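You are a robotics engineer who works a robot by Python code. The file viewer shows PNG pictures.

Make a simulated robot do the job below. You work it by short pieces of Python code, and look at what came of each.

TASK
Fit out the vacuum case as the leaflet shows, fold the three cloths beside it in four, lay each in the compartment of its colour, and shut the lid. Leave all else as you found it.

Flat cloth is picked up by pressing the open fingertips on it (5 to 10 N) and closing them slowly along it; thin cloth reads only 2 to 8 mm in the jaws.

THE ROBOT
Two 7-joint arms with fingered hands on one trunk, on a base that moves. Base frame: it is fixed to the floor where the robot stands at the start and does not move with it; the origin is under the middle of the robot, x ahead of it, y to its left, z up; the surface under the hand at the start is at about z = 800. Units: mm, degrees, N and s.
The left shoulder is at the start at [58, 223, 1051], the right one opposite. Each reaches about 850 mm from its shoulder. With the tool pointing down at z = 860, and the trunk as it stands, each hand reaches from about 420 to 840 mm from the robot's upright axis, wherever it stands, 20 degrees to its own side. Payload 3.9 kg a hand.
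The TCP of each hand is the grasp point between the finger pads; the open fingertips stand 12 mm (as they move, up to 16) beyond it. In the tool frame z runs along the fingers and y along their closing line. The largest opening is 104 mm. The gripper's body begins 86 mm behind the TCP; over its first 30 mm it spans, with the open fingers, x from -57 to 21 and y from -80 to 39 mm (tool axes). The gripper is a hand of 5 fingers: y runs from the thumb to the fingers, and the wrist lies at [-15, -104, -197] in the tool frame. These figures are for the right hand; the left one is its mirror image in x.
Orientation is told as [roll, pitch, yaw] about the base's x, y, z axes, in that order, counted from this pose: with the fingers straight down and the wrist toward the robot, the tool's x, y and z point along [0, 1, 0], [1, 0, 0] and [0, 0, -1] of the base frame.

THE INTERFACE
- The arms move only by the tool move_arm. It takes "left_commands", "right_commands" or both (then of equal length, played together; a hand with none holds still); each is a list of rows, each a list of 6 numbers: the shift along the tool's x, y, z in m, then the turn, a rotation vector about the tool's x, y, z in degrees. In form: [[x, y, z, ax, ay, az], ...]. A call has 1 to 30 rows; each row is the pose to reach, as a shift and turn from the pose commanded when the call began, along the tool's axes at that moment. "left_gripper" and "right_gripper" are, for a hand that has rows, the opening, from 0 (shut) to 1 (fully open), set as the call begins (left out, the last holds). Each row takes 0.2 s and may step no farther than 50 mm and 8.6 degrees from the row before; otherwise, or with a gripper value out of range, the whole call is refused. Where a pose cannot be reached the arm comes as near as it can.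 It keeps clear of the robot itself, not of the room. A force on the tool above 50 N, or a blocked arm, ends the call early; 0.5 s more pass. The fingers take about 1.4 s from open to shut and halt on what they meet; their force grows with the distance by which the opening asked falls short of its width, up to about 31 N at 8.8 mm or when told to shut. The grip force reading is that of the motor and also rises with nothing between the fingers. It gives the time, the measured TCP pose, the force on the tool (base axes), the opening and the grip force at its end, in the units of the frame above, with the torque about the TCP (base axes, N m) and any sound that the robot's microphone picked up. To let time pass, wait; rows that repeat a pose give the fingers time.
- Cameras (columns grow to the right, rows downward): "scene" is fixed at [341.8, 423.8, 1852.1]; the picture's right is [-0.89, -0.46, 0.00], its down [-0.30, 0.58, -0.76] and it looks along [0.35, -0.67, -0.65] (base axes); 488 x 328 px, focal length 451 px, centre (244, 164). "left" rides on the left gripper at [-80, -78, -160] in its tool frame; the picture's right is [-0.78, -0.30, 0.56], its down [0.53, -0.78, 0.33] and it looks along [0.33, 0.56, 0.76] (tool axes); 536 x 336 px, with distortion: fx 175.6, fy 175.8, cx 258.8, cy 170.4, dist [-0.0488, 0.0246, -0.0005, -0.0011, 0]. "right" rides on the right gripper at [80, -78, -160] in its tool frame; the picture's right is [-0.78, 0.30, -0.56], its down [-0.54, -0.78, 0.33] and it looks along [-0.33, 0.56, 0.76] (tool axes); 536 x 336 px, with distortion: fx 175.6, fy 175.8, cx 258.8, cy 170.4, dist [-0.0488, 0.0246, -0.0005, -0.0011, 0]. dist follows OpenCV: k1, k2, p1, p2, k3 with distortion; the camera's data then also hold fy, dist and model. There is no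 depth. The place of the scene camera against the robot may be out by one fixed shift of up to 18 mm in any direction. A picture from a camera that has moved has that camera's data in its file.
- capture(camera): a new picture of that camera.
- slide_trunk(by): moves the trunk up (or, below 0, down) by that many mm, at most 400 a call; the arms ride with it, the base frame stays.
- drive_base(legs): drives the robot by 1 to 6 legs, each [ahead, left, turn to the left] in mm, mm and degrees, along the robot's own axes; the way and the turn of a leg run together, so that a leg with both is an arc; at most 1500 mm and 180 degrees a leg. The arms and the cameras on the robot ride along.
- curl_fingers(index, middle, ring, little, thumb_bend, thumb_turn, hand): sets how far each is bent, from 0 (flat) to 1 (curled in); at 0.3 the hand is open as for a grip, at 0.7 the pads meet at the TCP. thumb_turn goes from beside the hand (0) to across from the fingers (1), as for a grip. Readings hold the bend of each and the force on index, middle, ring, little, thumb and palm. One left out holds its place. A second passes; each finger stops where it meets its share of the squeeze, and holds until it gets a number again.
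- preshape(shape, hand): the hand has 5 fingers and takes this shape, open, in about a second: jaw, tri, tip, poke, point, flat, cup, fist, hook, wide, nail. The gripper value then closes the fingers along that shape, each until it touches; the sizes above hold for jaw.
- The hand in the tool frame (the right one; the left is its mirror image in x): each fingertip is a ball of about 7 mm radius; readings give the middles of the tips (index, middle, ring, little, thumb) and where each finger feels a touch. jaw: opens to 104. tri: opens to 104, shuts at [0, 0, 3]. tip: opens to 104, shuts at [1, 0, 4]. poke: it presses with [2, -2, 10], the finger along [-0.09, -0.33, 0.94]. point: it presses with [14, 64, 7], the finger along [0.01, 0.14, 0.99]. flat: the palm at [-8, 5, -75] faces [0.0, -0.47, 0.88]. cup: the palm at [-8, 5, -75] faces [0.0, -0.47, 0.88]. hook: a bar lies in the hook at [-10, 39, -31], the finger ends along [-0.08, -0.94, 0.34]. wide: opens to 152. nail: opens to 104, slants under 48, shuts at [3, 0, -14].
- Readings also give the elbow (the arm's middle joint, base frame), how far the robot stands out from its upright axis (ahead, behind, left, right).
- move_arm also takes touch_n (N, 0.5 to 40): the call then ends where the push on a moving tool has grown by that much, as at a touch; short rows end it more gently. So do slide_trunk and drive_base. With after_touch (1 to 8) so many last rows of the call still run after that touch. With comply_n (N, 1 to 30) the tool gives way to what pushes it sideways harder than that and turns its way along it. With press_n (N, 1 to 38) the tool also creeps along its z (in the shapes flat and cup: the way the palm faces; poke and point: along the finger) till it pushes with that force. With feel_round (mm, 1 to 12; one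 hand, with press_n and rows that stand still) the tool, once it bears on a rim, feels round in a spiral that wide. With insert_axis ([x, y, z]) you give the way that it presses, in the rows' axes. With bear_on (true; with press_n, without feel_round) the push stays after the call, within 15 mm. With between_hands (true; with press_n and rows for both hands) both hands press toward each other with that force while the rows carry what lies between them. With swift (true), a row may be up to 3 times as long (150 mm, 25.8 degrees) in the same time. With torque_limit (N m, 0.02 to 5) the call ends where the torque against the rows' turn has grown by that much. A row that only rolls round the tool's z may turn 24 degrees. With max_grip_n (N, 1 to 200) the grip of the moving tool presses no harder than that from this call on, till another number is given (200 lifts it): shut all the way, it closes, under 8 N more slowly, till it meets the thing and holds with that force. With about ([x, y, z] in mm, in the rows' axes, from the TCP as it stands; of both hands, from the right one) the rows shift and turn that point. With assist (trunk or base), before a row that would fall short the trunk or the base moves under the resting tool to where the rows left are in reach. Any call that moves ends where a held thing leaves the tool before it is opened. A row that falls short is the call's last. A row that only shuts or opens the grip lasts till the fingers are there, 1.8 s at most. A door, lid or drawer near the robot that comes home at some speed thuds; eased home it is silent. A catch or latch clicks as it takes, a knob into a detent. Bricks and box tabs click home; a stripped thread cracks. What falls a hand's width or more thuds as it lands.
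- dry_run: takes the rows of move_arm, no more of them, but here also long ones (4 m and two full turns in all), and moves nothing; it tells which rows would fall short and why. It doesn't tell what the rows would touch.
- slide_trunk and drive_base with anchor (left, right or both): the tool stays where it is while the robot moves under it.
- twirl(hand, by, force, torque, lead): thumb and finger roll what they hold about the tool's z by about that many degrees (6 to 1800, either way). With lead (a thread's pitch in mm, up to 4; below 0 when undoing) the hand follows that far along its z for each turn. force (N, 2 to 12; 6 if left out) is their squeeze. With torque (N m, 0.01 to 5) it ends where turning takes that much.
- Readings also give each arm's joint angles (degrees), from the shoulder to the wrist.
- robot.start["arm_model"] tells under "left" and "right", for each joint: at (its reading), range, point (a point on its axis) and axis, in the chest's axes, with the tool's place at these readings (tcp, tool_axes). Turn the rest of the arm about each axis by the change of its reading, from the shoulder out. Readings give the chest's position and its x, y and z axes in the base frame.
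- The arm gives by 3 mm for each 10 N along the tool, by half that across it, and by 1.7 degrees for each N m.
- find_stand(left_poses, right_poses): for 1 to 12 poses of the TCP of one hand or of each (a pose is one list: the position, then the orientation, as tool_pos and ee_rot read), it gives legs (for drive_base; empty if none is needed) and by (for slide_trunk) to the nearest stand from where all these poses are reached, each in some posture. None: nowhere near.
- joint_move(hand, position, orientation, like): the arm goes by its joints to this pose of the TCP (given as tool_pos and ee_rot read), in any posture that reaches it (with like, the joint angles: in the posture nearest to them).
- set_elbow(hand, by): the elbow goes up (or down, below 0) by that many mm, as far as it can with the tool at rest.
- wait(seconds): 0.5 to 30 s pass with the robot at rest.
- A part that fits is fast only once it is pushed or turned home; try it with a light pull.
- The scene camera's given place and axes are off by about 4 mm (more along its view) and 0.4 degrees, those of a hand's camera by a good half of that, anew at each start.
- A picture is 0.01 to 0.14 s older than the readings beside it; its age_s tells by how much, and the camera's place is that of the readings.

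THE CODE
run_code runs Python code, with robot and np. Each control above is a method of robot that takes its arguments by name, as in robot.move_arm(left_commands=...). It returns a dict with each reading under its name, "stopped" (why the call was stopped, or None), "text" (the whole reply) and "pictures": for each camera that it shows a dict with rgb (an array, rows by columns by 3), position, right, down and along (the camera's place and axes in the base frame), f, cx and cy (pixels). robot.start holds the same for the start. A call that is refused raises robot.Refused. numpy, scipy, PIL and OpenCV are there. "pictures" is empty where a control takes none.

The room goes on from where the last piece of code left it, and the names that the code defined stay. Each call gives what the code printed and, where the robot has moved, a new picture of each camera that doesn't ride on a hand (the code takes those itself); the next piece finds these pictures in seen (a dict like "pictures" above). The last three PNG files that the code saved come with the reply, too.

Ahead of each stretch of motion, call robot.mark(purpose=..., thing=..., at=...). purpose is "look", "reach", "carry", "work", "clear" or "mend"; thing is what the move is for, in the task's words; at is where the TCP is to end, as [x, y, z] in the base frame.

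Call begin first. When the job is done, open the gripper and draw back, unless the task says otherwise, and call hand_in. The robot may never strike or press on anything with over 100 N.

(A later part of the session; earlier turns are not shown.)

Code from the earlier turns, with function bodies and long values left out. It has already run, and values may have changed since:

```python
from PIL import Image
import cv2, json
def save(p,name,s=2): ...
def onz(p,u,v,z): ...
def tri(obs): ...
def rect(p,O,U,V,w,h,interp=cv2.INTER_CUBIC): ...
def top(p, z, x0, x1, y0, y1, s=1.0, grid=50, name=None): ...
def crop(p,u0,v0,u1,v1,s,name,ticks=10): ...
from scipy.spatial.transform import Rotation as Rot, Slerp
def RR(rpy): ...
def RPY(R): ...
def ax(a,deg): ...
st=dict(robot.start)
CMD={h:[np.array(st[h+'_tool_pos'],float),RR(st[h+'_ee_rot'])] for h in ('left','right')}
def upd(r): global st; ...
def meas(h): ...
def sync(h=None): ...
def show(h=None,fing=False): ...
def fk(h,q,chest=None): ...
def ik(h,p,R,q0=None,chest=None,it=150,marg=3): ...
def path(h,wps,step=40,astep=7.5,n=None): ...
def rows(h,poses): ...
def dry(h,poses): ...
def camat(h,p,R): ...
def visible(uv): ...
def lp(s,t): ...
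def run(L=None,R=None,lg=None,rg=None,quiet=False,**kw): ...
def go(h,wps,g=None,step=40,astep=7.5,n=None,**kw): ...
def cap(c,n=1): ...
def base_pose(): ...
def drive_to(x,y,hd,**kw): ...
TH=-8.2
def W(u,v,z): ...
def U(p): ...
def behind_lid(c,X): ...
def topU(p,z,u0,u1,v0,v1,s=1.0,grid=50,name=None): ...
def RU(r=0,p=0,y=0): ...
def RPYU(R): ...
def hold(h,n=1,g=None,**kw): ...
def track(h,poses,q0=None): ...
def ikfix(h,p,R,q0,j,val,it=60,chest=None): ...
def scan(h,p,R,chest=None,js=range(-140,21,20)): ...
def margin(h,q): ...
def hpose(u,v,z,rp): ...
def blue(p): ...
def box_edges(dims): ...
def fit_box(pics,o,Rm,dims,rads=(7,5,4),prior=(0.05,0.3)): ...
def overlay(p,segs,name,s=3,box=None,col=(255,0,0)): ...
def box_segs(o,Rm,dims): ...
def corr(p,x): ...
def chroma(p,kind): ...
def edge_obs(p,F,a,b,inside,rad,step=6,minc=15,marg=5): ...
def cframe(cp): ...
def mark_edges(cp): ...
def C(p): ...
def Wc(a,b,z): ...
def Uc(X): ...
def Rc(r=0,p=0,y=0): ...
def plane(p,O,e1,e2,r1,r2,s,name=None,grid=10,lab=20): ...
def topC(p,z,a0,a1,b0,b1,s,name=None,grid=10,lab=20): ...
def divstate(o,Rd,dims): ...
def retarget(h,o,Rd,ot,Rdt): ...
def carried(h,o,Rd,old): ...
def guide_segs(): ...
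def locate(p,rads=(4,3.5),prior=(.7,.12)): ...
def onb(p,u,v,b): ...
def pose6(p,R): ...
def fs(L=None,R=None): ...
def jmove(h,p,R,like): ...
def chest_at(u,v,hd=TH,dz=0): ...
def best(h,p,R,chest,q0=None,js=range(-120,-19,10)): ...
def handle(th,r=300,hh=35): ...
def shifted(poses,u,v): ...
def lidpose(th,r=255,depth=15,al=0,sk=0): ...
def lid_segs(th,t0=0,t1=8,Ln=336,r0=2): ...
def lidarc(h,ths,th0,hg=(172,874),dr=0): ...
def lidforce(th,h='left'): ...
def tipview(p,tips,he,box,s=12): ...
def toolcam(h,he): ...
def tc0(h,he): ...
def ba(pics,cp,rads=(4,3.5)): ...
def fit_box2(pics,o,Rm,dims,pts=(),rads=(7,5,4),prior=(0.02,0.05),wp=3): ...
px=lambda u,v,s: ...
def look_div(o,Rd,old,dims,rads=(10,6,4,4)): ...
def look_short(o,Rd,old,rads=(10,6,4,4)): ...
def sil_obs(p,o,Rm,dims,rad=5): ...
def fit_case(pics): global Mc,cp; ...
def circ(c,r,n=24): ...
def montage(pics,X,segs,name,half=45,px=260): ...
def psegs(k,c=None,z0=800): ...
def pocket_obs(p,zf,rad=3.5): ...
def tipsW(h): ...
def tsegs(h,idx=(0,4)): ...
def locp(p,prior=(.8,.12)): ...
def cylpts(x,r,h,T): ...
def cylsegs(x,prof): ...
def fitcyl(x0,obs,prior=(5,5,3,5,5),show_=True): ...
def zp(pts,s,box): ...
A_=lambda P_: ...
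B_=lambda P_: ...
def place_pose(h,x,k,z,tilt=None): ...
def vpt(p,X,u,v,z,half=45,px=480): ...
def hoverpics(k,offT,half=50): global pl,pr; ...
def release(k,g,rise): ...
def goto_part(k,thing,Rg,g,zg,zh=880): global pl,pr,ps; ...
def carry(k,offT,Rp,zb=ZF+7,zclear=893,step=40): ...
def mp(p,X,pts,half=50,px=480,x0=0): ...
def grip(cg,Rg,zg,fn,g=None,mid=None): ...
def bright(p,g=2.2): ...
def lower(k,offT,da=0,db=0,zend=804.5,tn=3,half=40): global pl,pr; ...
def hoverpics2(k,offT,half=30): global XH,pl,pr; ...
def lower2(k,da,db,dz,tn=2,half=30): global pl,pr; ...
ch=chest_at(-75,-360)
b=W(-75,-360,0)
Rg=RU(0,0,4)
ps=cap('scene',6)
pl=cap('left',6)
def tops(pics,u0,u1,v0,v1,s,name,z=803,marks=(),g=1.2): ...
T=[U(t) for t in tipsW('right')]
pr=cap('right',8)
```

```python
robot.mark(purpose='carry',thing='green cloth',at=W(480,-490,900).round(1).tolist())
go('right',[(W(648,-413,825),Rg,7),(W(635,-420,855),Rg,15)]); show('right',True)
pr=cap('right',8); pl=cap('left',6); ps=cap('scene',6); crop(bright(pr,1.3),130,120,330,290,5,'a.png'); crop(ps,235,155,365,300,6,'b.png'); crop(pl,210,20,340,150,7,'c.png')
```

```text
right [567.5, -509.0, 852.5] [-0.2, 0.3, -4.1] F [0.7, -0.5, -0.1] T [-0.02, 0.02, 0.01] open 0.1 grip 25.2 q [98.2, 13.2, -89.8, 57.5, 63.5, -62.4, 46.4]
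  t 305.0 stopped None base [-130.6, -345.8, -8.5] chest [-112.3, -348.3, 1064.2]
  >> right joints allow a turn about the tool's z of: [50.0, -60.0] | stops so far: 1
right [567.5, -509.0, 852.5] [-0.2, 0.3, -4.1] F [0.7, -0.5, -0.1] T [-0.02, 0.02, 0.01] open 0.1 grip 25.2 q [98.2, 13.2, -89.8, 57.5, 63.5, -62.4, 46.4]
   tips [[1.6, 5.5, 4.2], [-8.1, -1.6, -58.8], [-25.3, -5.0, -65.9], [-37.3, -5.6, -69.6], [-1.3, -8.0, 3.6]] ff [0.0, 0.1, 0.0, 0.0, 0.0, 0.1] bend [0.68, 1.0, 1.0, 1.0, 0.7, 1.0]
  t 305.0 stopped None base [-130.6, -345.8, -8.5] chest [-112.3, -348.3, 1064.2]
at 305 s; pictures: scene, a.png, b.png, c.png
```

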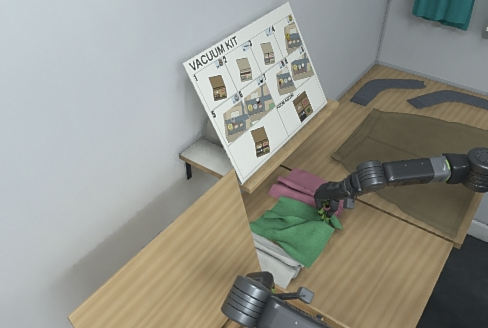

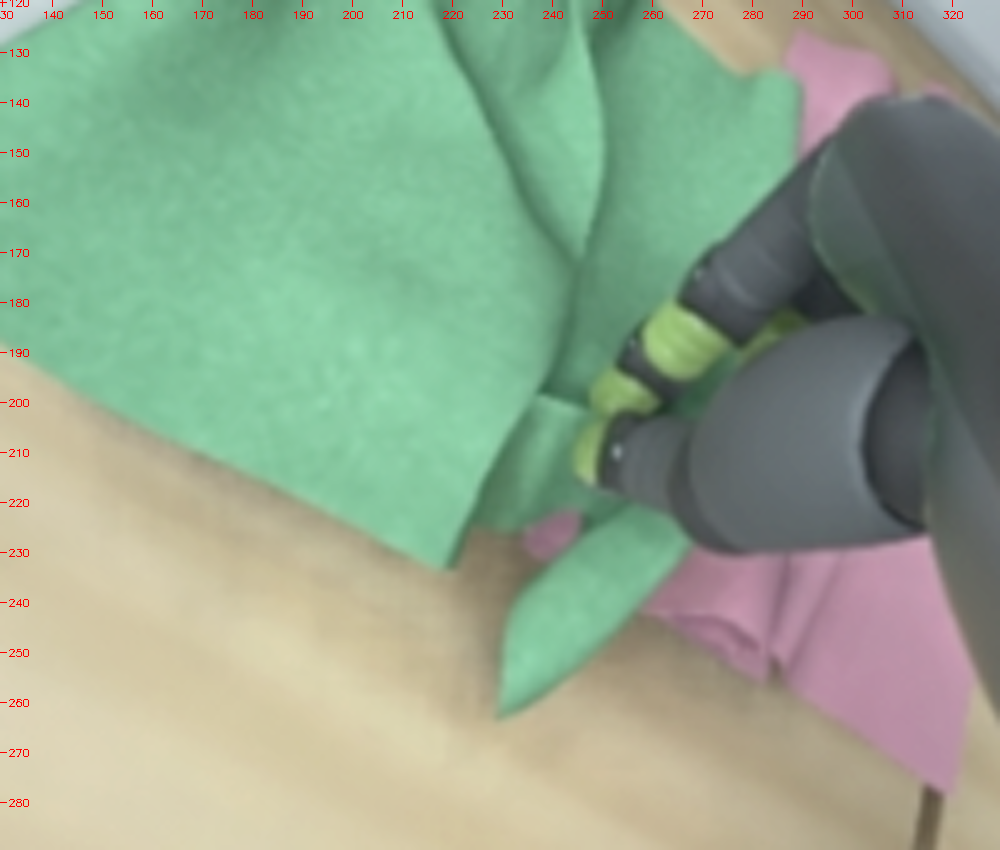

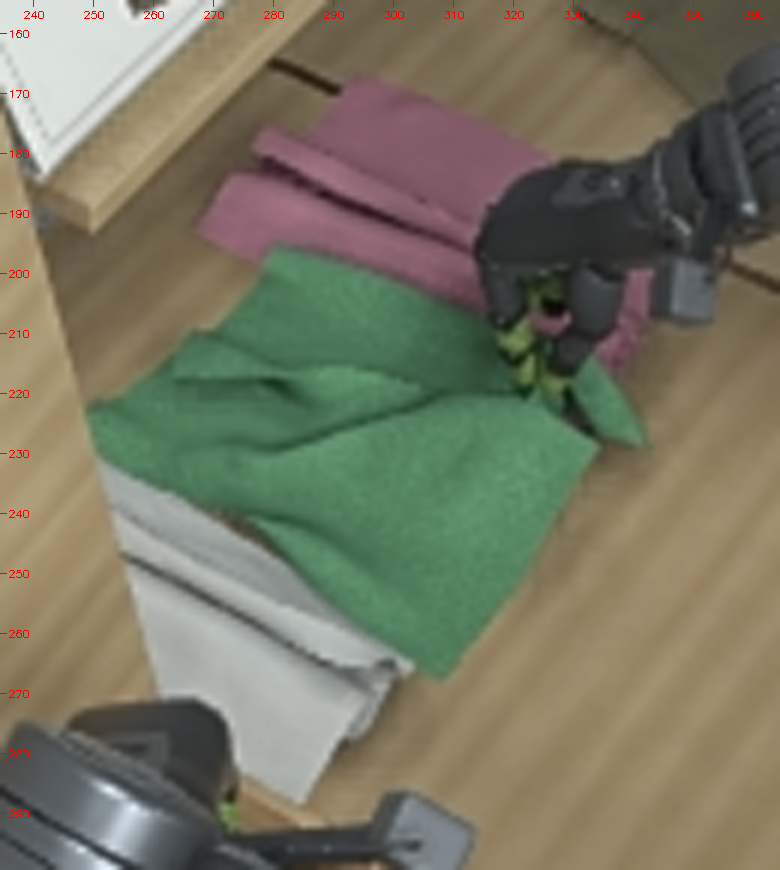

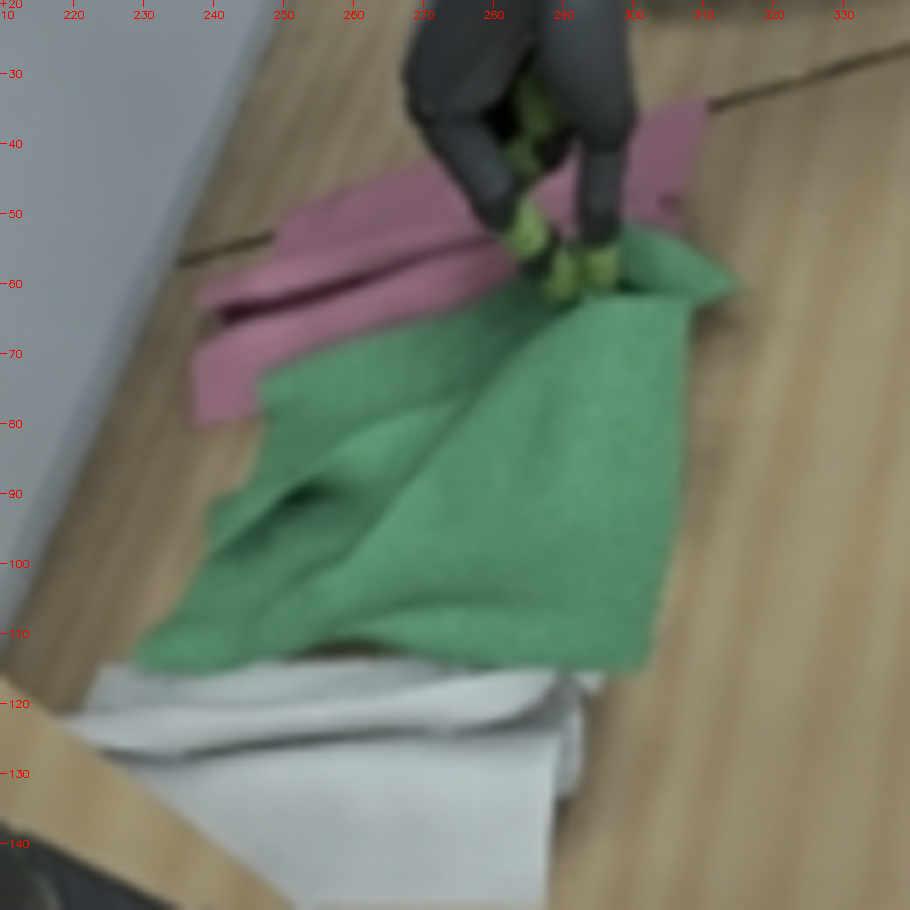

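```python
go('right',[(W(590,-470,880),RU(0,0,12),25),(W(500,-510,885),RU(0,0,22),25)]); show('right')
def look3(box=(235,155,440,328),n=6):
    global pr,pl,ps
    pr=cap('right',n); pl=cap('left',n); ps=cap('scene',n)
    crop(ps,*box,5,'b.png'); save(pr,'r.png',2); save(pl,'l.png',2)
look3()
```

```text
right [421.9, -577.4, 883.5] [0.0, 0.3, 13.5] F [0.5, 0.2, 0.0] T [-0.03, 0.02, 0.02] open 0.1 grip 24.9 q [100.5, 44.9, -88.0, 100.8, 69.6, -62.8, 38.9]
  t 306.9 stopped None base [-130.6, -345.8, -8.5] chest [-111.3, -347.4, 1065.3]
  >> right joints allow a turn about the tool's z of: [160.0, -120.0] | stops so far: 1
right [421.9, -577.4, 883.5] [0.0, 0.3, 13.5] F [0.5, 0.2, 0.0] T [-0.03, 0.02, 0.02] open 0.1 grip 24.9 q [100.5, 44.9, -88.0, 100.8, 69.6, -62.8, 38.9]
  t 306.9 stopped None base [-130.6, -345.8, -8.5] chest [-111.3, -347.4, 1065.3]
at 307 s; pictures: scene, b.png, r.png, l.png
```

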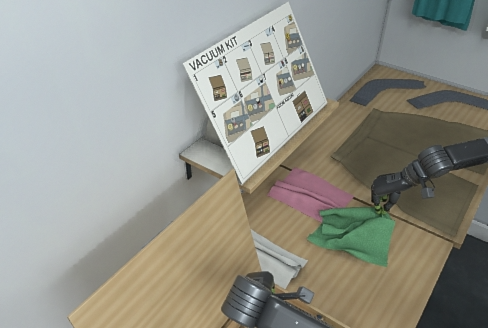

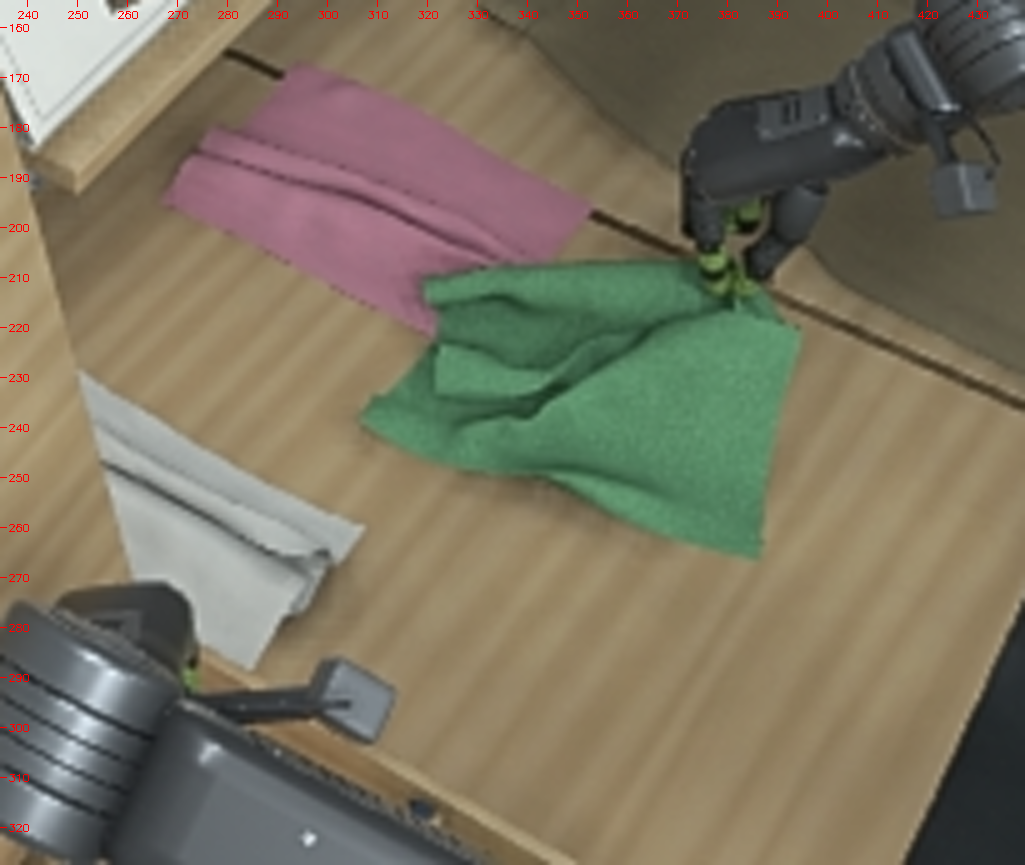

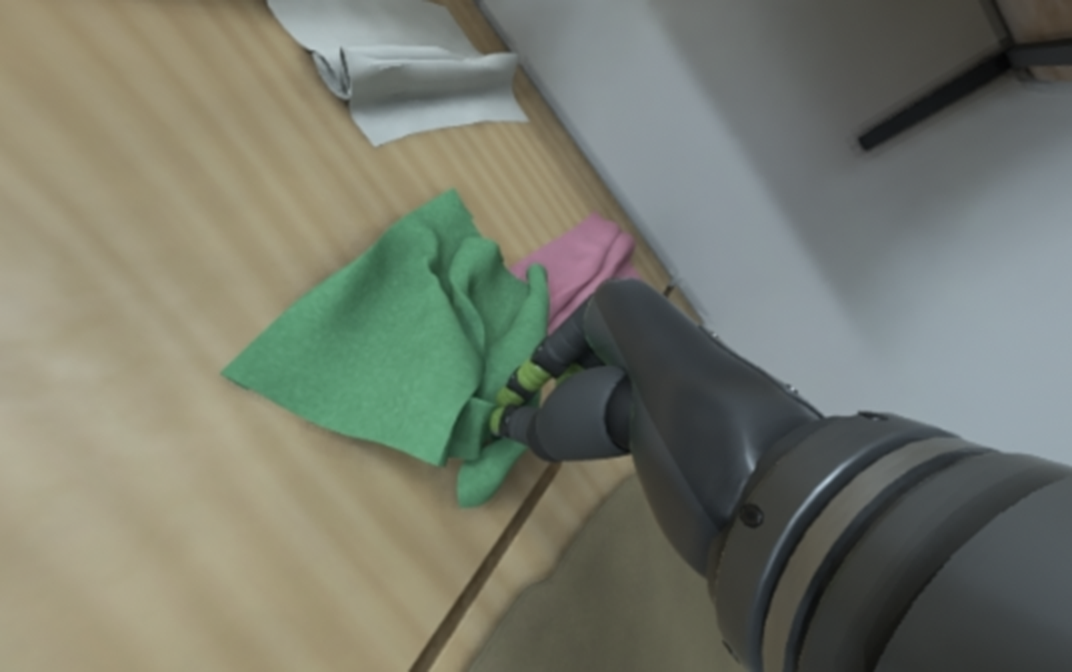

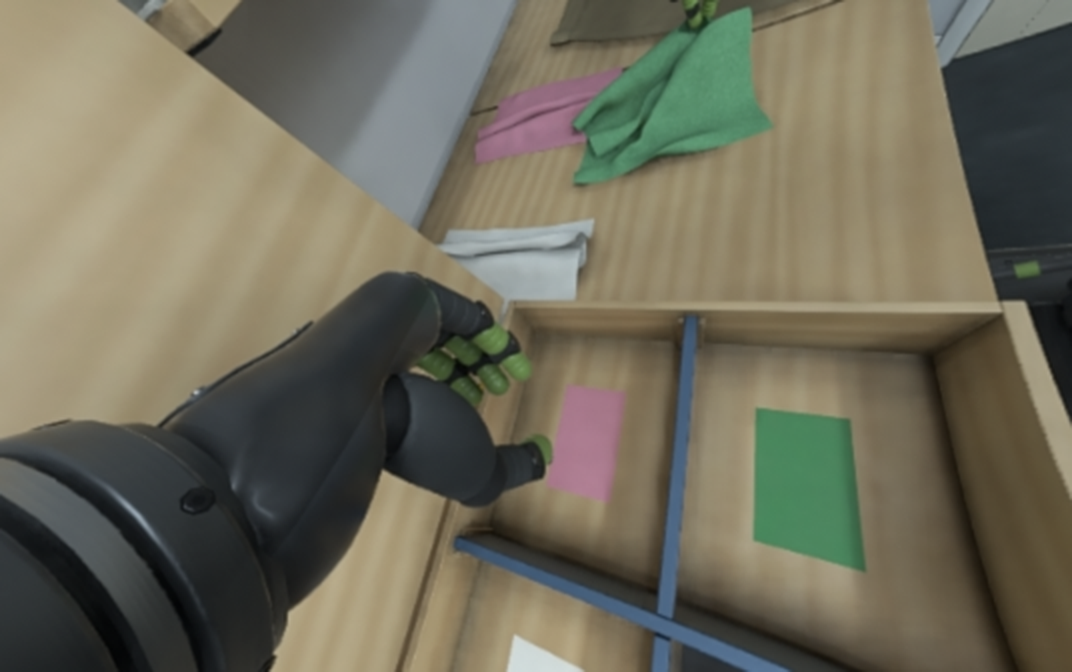

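```python
tops([ps,pr],380,740,-600,-280,1.9,'a.png')
crop(pr,100,150,200,230,9,'b.png')
print(tri([(C(ps),386.6,265.6),(C(pr),111,186.5),(C(pl),385.5,63)]))
X,_=tri([(C(ps),386.6,265.6),(C(pr),111,186.5),(C(pl),385.5,63)]); print(U(X))
```

```text
(array([ 355.4, -453.4,  802.3]), array([1.7, 1. , 2. ]))
[ 416.43443101 -398.07422005  802.3       ]
at 307 s; pictures: a.png, b.png
```

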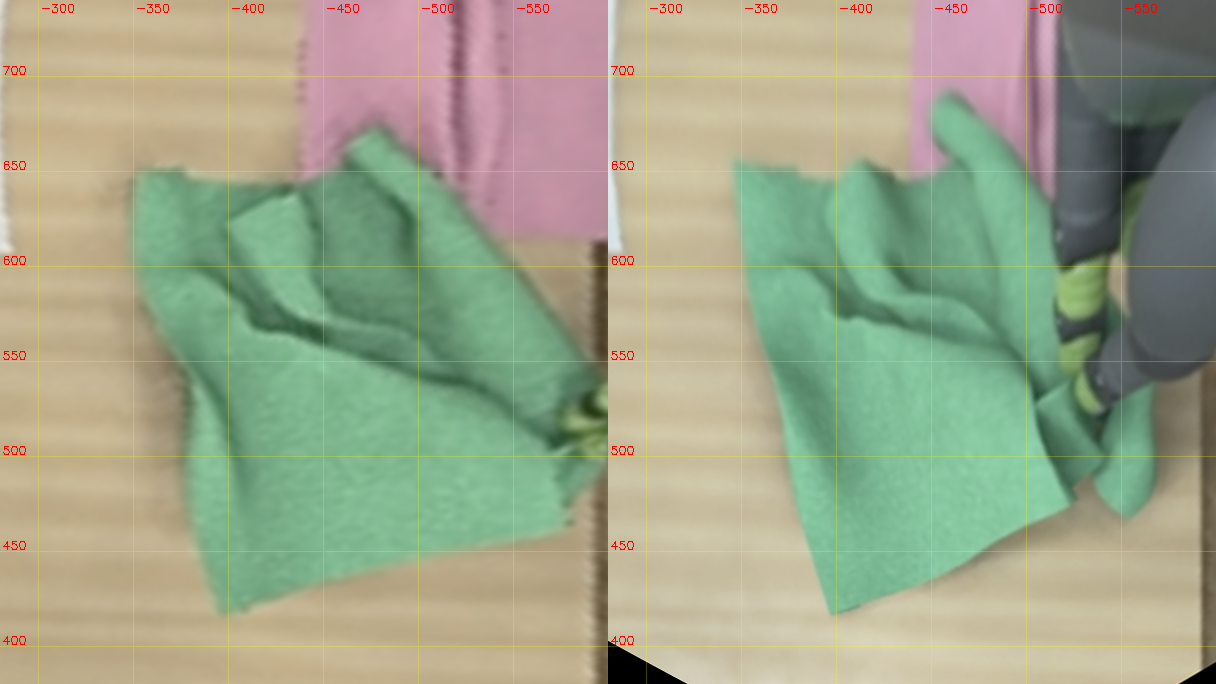

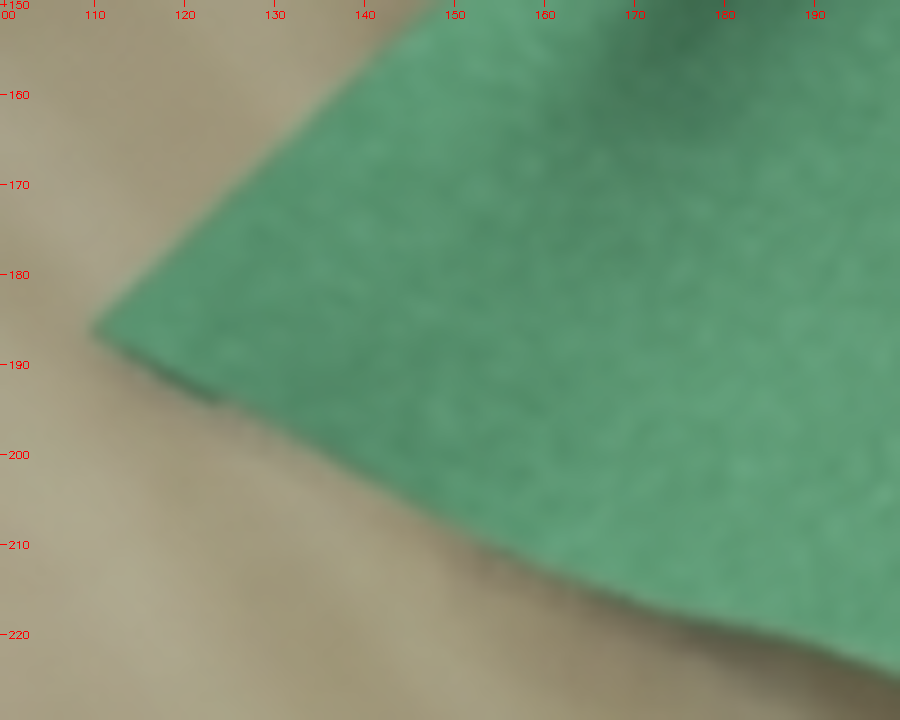

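```python
def dry2(L,R):
    n=max(len(L),len(R)); pad=lambda A: A+[A[-1]]*(n-len(A)); L,R=pad(L),pad(R)
    idx=np.unique(np.linspace(0,n-1,min(n,30)).round().astype(int))
    return robot.dry_run(left_commands=rows('left',[L[i] for i in idx]),right_commands=rows('right',[R[i] for i in idx]))['text']
RL=RU(0,0,-40); pL=W(456,-428,812)
sync('left')
L=path('left',[(W(490,-250,950),RU(-3,0,-45),45),(W(460,-400,875),RL,40),(pL+[0,0,32],RL,22)])
print(dry('left',L+[(pL,RL)])[:400])
robot.mark(purpose='reach',thing='green cloth',at=pL.round(1).tolist())
upd(robot.preshape(shape='tip',hand='left'))
run(L=L,lg=0.36)
pr=cap('right',6); pl=cap('left',6); ps=cap('scene',6)
T=[U(t) for t in tipsW('left')]; print(np.round(T[0]),np.round(T[4]))
tops([pl,pr],380,560,-520,-340,2.7,'a.png',marks=[T[0],T[4]]); save(pl,'l.png',2)
```

```text
every row is in reach
left fingertips at the last pose, as now bent (base frame): [[401.0, -512.0, 808.0], [413.0, -499.0, 808.0], [425.0, -490.0, 812.0], [438.0, -481.0, 824.0], [374.0, -472.0, 809.0]]
left [390.3, -490.2, 842.8] [0.2, 0.2, -48.4] F [-0.2, 0.4, -0.6] T [0.01, 0.0, 0.02] open 38.1 grip 0.0 q [83.8, 15.5, -73.5, 94.0, 54.7, -72.5, 35.6]
  t 312.0 stopped None base [-130.6, -345.8, -8.5] chest [-111.3, -350.1, 1065.0]
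  >> left joints allow a turn about the tool's z of: [110.0, -80.0] | stops so far: 1
[ 476. -446.  839.] [ 436. -413.  840.]
at 312 s; pictures: scene, a.png, l.png
```

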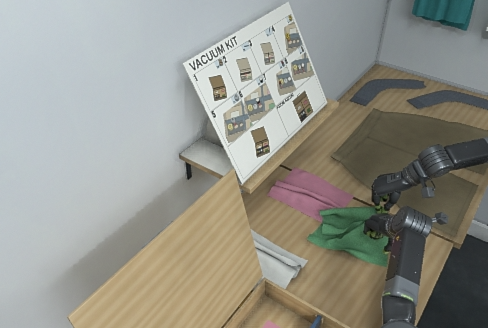

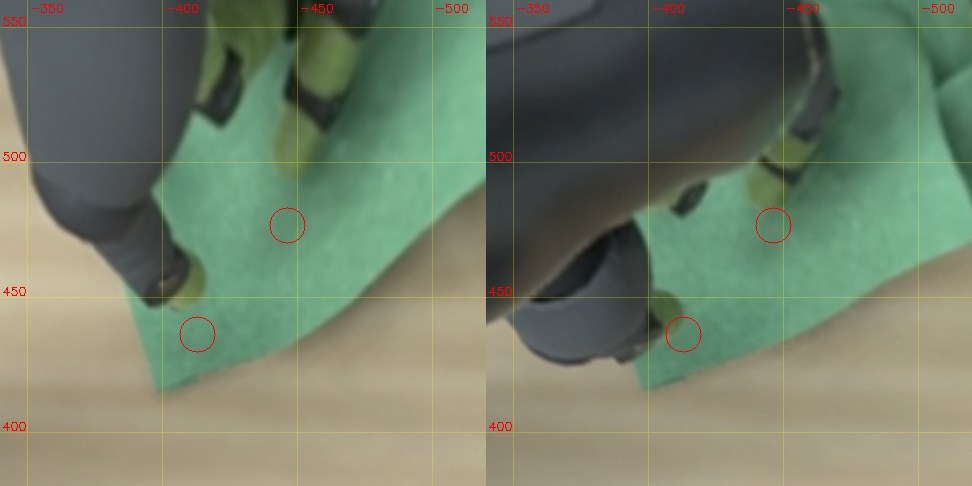

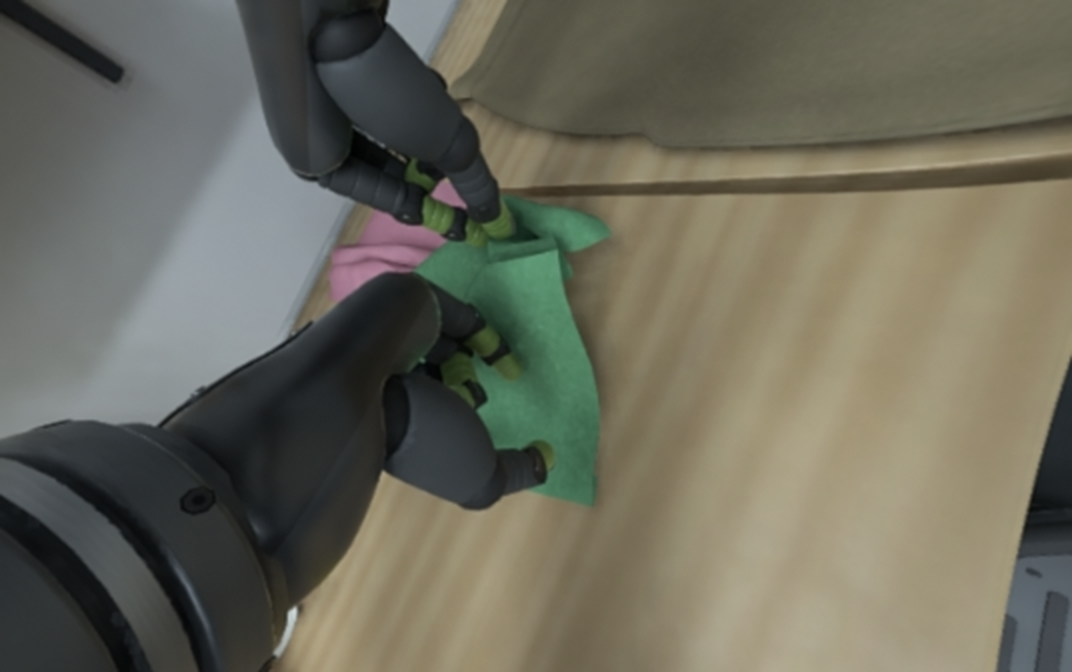

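```python
def pinch(h,p,R,f=6,n=10,zt=808):
    go(h,[(np.r_[p[:2],zt+13],R,20),(np.r_[p[:2],zt],R,4)],touch_n=3,quiet=True); print('touch z',meas(h)[0][2])
    hold(h,n,g=0,press_n=f,max_grip_n=25,quiet=True); show(h,True)
robot.mark(purpose='work',thing='green cloth',at=pL.round(1).tolist())
pinch('left',W(456,-429,812),RL)
pr=cap('right',6); pl=cap('left',6)
crop(bright(pl,1.3),200,90,340,270,5,'a.png'); crop(bright(pr,1.3),90,120,280,260,5,'b.png')
```

```text
>> left joints allow a turn about the tool's z of: [110.0, -90.0] | stops so far: 1 | stopped in row 6 (left hand): the force on the tool changed by as much as was asked; the commanded pose now lies on the row's line, as far along as the tool got
touch z 812.7
  >> left joints allow a turn about the tool's z of: [110.0, -90.0] | stops so far: 1
left [391.2, -491.7, 813.2] [0.1, 0.0, -48.4] F [-0.4, -1.2, 4.3] T [0.03, 0.04, 0.01] open 0.0 grip 24.9 q [80.6, 15.5, -74.9, 93.4, 51.5, -69.9, 35.7]
   tips [[-2.3, 4.2, 4.4], [9.2, -4.0, -56.2], [25.6, -7.0, -62.9], [35.6, -6.7, -67.7], [0.6, -8.2, 4.2]] ff [0.0, 0.0, 0.1, 0.1, 0.5, 0.0] bend [0.68, 0.99, 1.0, 1.0, 0.7, 1.0]
  t 317.5 stopped None base [-130.6, -345.9, -8.5] chest [-111.8, -350.1, 1065.1]
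at 319 s; pictures: scene, a.png, b.png
```

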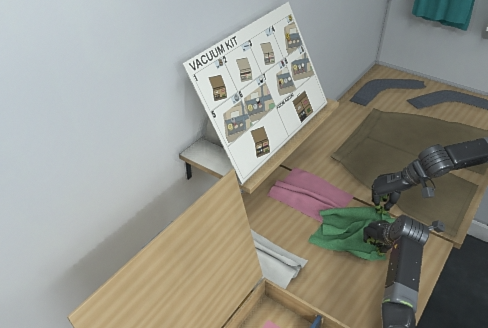

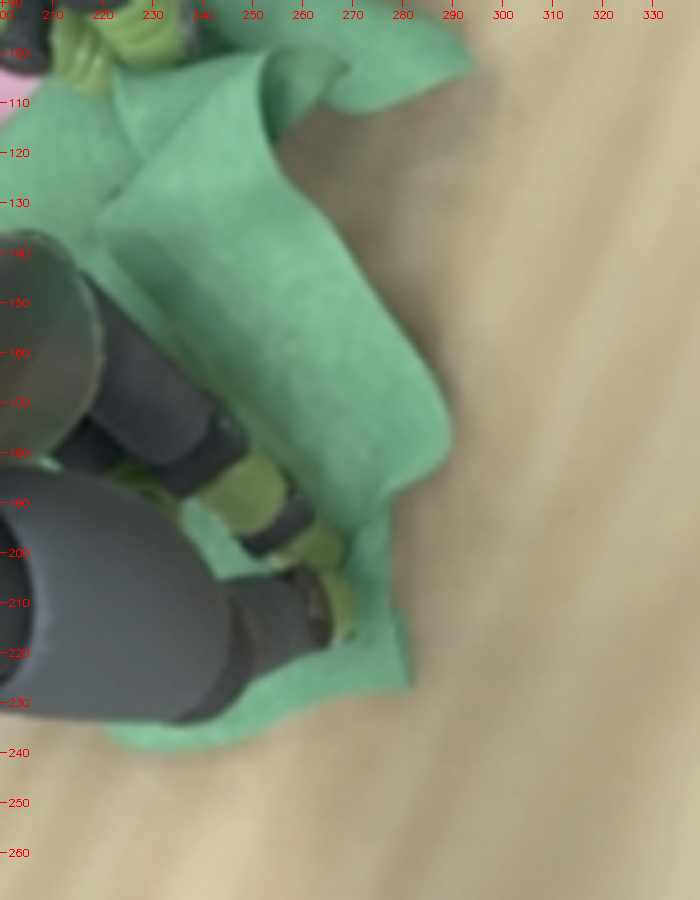

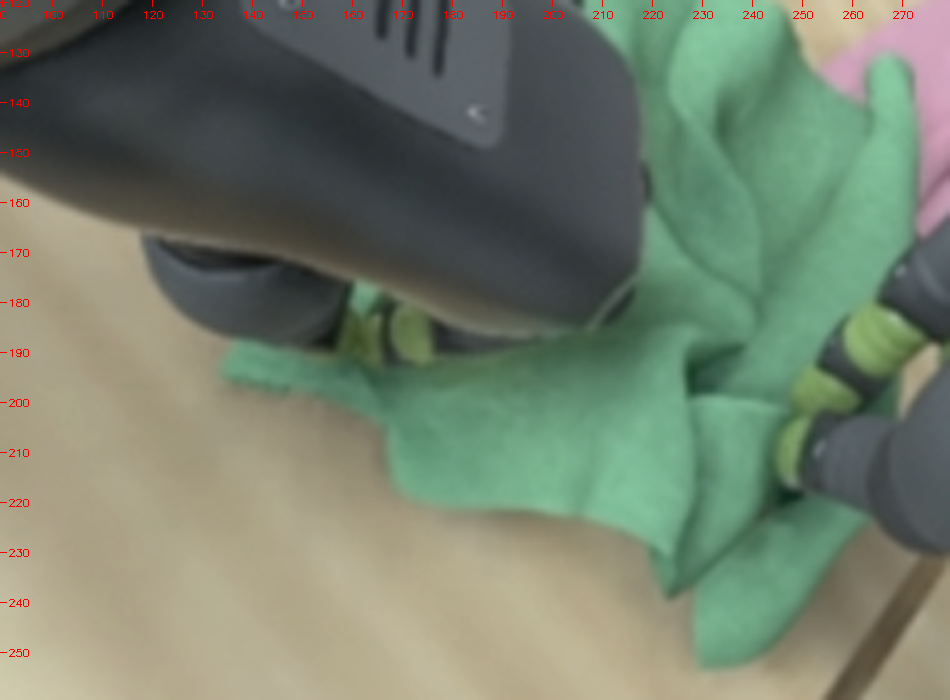

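```python
def two(Lw,Rw,step=30,astep=6):
    """paired waypoints, same number of rows per leg"""
    L=[];R=[]; cl,cr=CMD['left'],CMD['right']
    for a,b in zip(Lw,Rw):
        s=a[2] if len(a)>2 else step
        def cnt(c,w):
            Rb=c[1] if w[1] is None else w[1]
            return max(np.linalg.norm(w[0]-c[0])/s,np.degrees(Rot.from_matrix(Rb@c[1].T).magnitude())/astep),Rb
        (n1,Rl),(n2,Rr)=cnt(cl,a),cnt(cr,b); n=max(1,int(np.ceil(max(n1,n2)-1e-6)))
        for out,c,p,Rb in((L,cl,a[0],Rl),(R,cr,b[0],Rr)):
            rv=Rot.from_matrix(Rb@c[1].T).as_rotvec()
            for i in range(1,n+1): out.append((c[0]+(p-c[0])*i/n,Rot.from_rotvec(rv*i/n).as_matrix()@c[1]))
        cl,cr=[a[0],Rl],[b[0],Rr]
    return L,R
robot.mark(purpose='work',thing='green cloth',at=W(440,-320,1040).round(1).tolist())
RR_=RU(0,0,32)
L,R=two([(W(456,-425,830),RL,9),(W(452,-385,900),RL),(W(440,-330,1040),RL)],[(W(497,-510,890),None),(W(475,-500,915),RR_),(W(440,-468,1040),RR_)])
print(dry2(L,R)[:300]); run(L=L,R=R)
look3((300,130,470,328))
```

```text
every row is in reach
left fingertips at the last pose, as now bent (base frame): [[388.0, -393.0, 1033.0], [392.0, -381.0, 1096.0], [402.0, -369.0, 1102.0], [411.0, -360.0, 1107.0], [382.0, -382.0, 1033.0]]
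right fingertips at the last pose, as now bent (base frame): [[373.0, -522.0, 1034.0], [371.
left [387.2, -387.9, 1037.6] [0.2, 0.2, -47.9] F [0.1, 1.4, 0.0] T [0.04, 0.01, 0.0] open 0.0 grip 24.9 q [100.4, 26.5, -58.5, 98.8, 76.4, -89.9, 29.4]
right [369.3, -525.1, 1038.3] [0.1, 0.3, 23.4] F [1.0, -0.1, -1.0] T [0.02, -0.01, -0.01] open 0.1 grip 24.5 q [115.7, 41.2, -78.7, 102.9, 87.8, -77.2, 33.0]
  t 322.8 stopped None base [-130.6, -345.8, -8.5] chest [-111.6, -349.2, 1064.6]
  >> left joints allow a turn about the tool's z of: [110.0, -140.0] | right joints allow a turn about the tool's z of: [150.0, -110.0] | stops so far: 1
at 325 s; pictures: scene, b.png, r.png, l.png
```

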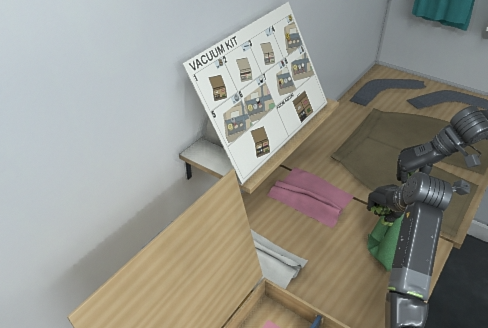

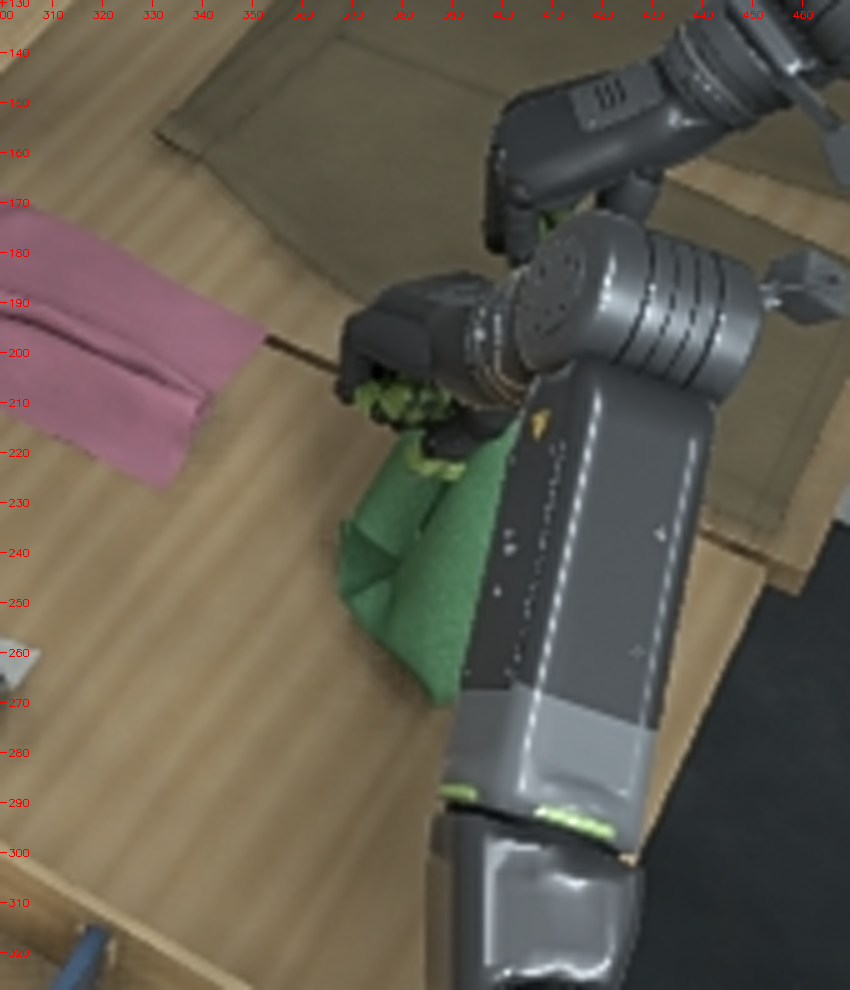

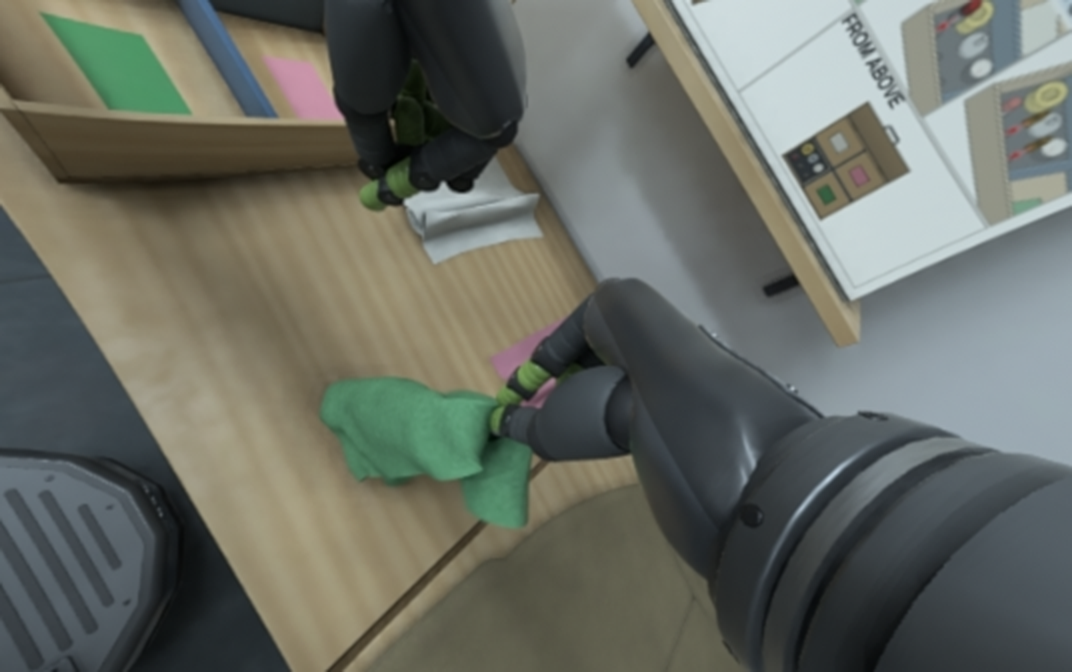

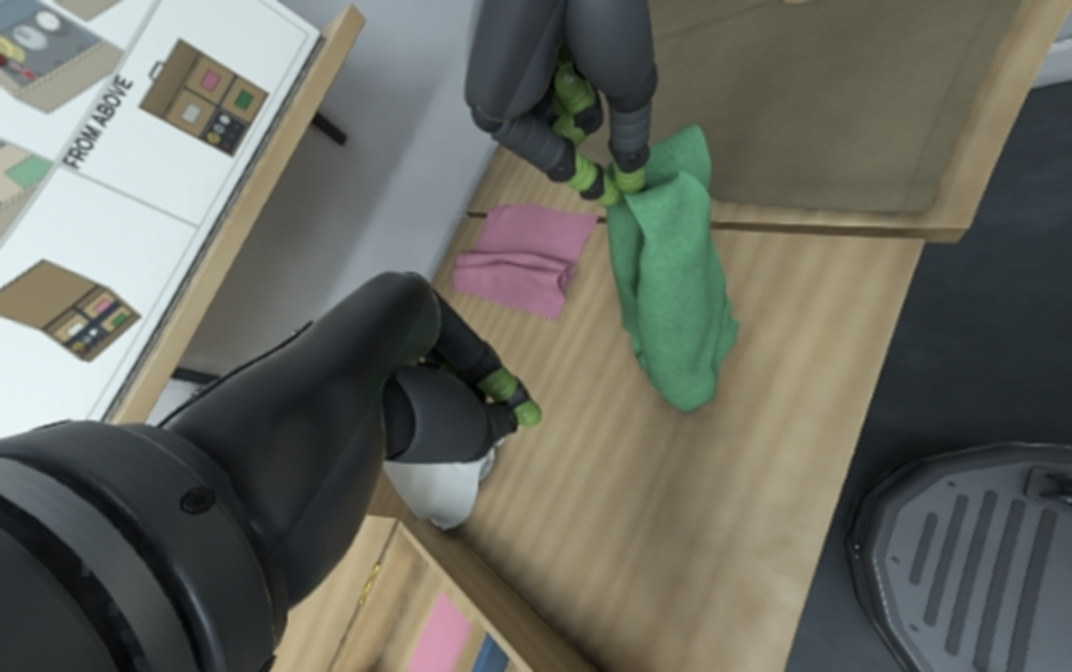

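```python
pr=cap('right',10); pl=cap('left',10); ps=cap('scene',8)
crop(bright(pl,1.3),285,50,385,215,6,'a.png'); crop(bright(pr,1.3),150,175,280,275,7,'b.png'); show('left',True); show('right',True)
```

```text
left [387.2, -387.9, 1037.6] [0.2, 0.2, -47.9] F [0.1, 1.4, 0.0] T [0.04, 0.01, 0.0] open 0.0 grip 24.9 q [100.4, 26.5, -58.5, 98.8, 76.4, -89.9, 29.4]
   tips [[-3.2, -5.3, 0.9], [9.7, -4.1, -48.4], [25.6, -7.0, -55.1], [37.4, -8.5, -60.6], [8.0, 0.6, 1.1]] ff [0.0, 0.1, 0.1, 0.0, 0.0, 0.0] bend [0.73, 0.93, 0.95, 0.96, 0.7, 1.0]
  t 322.8 stopped None base [-130.6, -345.8, -8.5] chest [-111.6, -349.2, 1064.6]
right [369.3, -525.1, 1038.3] [0.1, 0.3, 23.4] F [1.0, -0.1, -1.0] T [0.02, -0.01, -0.01] open 0.1 grip 24.5 q [115.7, 41.2, -78.7, 102.9, 87.8, -77.2, 33.0]
   tips [[1.6, 5.5, 4.2], [-8.1, -1.6, -58.8], [-25.3, -5.0, -65.9], [-37.3, -5.6, -69.6], [-1.3, -8.0, 3.6]] ff [0.0, 0.0, 0.0, 0.0, 0.1, 0.1] bend [0.68, 1.0, 1.0, 1.0, 0.7, 1.0]
  t 322.8 stopped None base [-130.6, -345.8, -8.5] chest [-111.6, -349.2, 1064.6]
at 331 s; pictures: a.png, b.png
```

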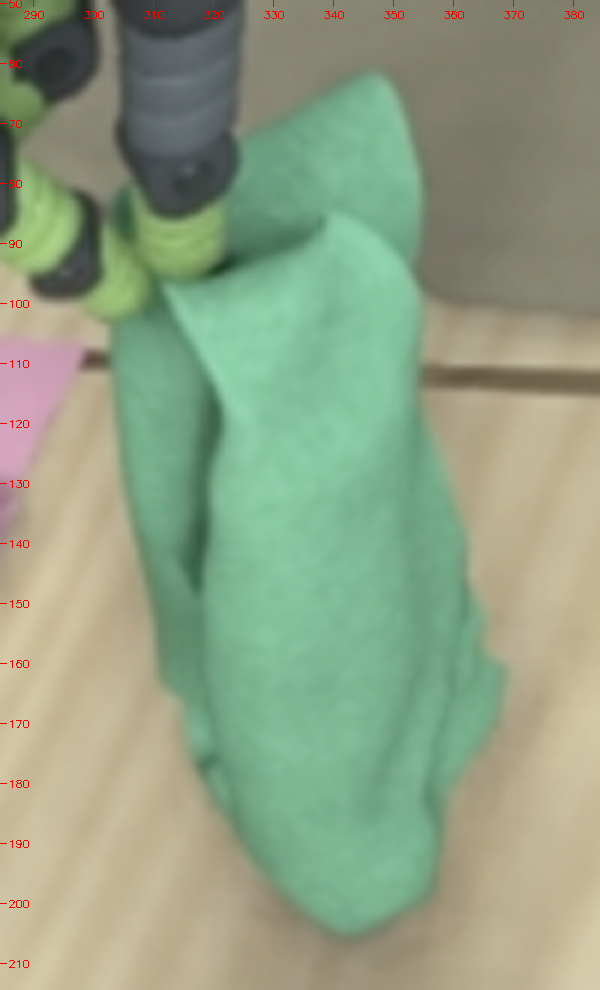

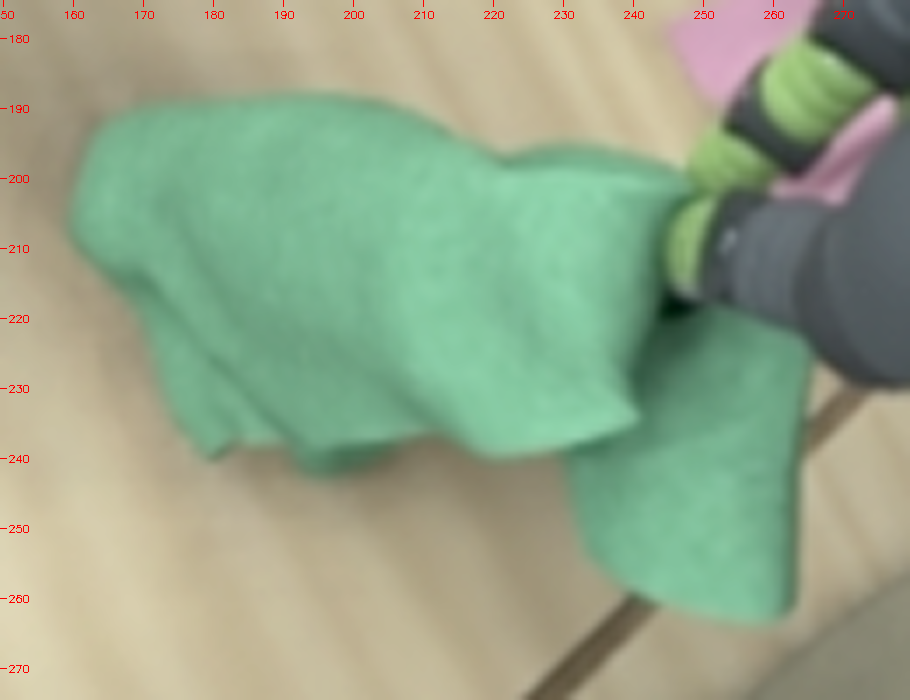

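```python
def T2(a,b,pa=None,pb=None):
    X,r=tri([(C(pa or pr),*a),(C(pb or pl),*b)]); return U(X).round(0),r
print('corner',T2((180,240),(369,161)))
print('pleat tip',T2((240.5,234),(339.5,84.5)))
print('edge',T2((219,239.5),(354,99)))
print('bottom',T2((160,205),(342,205)))
print('flap',T2((262,262),(347.5,61.5)))
print('x',T2((194,242),(365,150)), T2((192,238),(363,143)))
crop(bright(pr,1.3),155,205,225,255,14,'b.png'); crop(bright(pl,1.3),335,120,385,210,11,'a.png')
```

```text
corner (array([ 391., -475.,  834.]), array([0.4, 0.4]))
pleat tip (array([ 414., -489., 1020.]), array([0.3, 0.3]))
edge (array([ 398., -483., 1002.]), array([0.8, 0.8]))
bottom (array([ 415., -390.,  755.]), array([9.2, 9.2]))
flap (array([ 425., -537., 1005.]), array([1.7, 1.7]))
x (array([ 405., -491.,  843.]), array([3.2, 3.2])) (array([ 395., -476.,  904.]), array([0.1, 0.1]))
at 331 s; pictures: b.png, a.png
```

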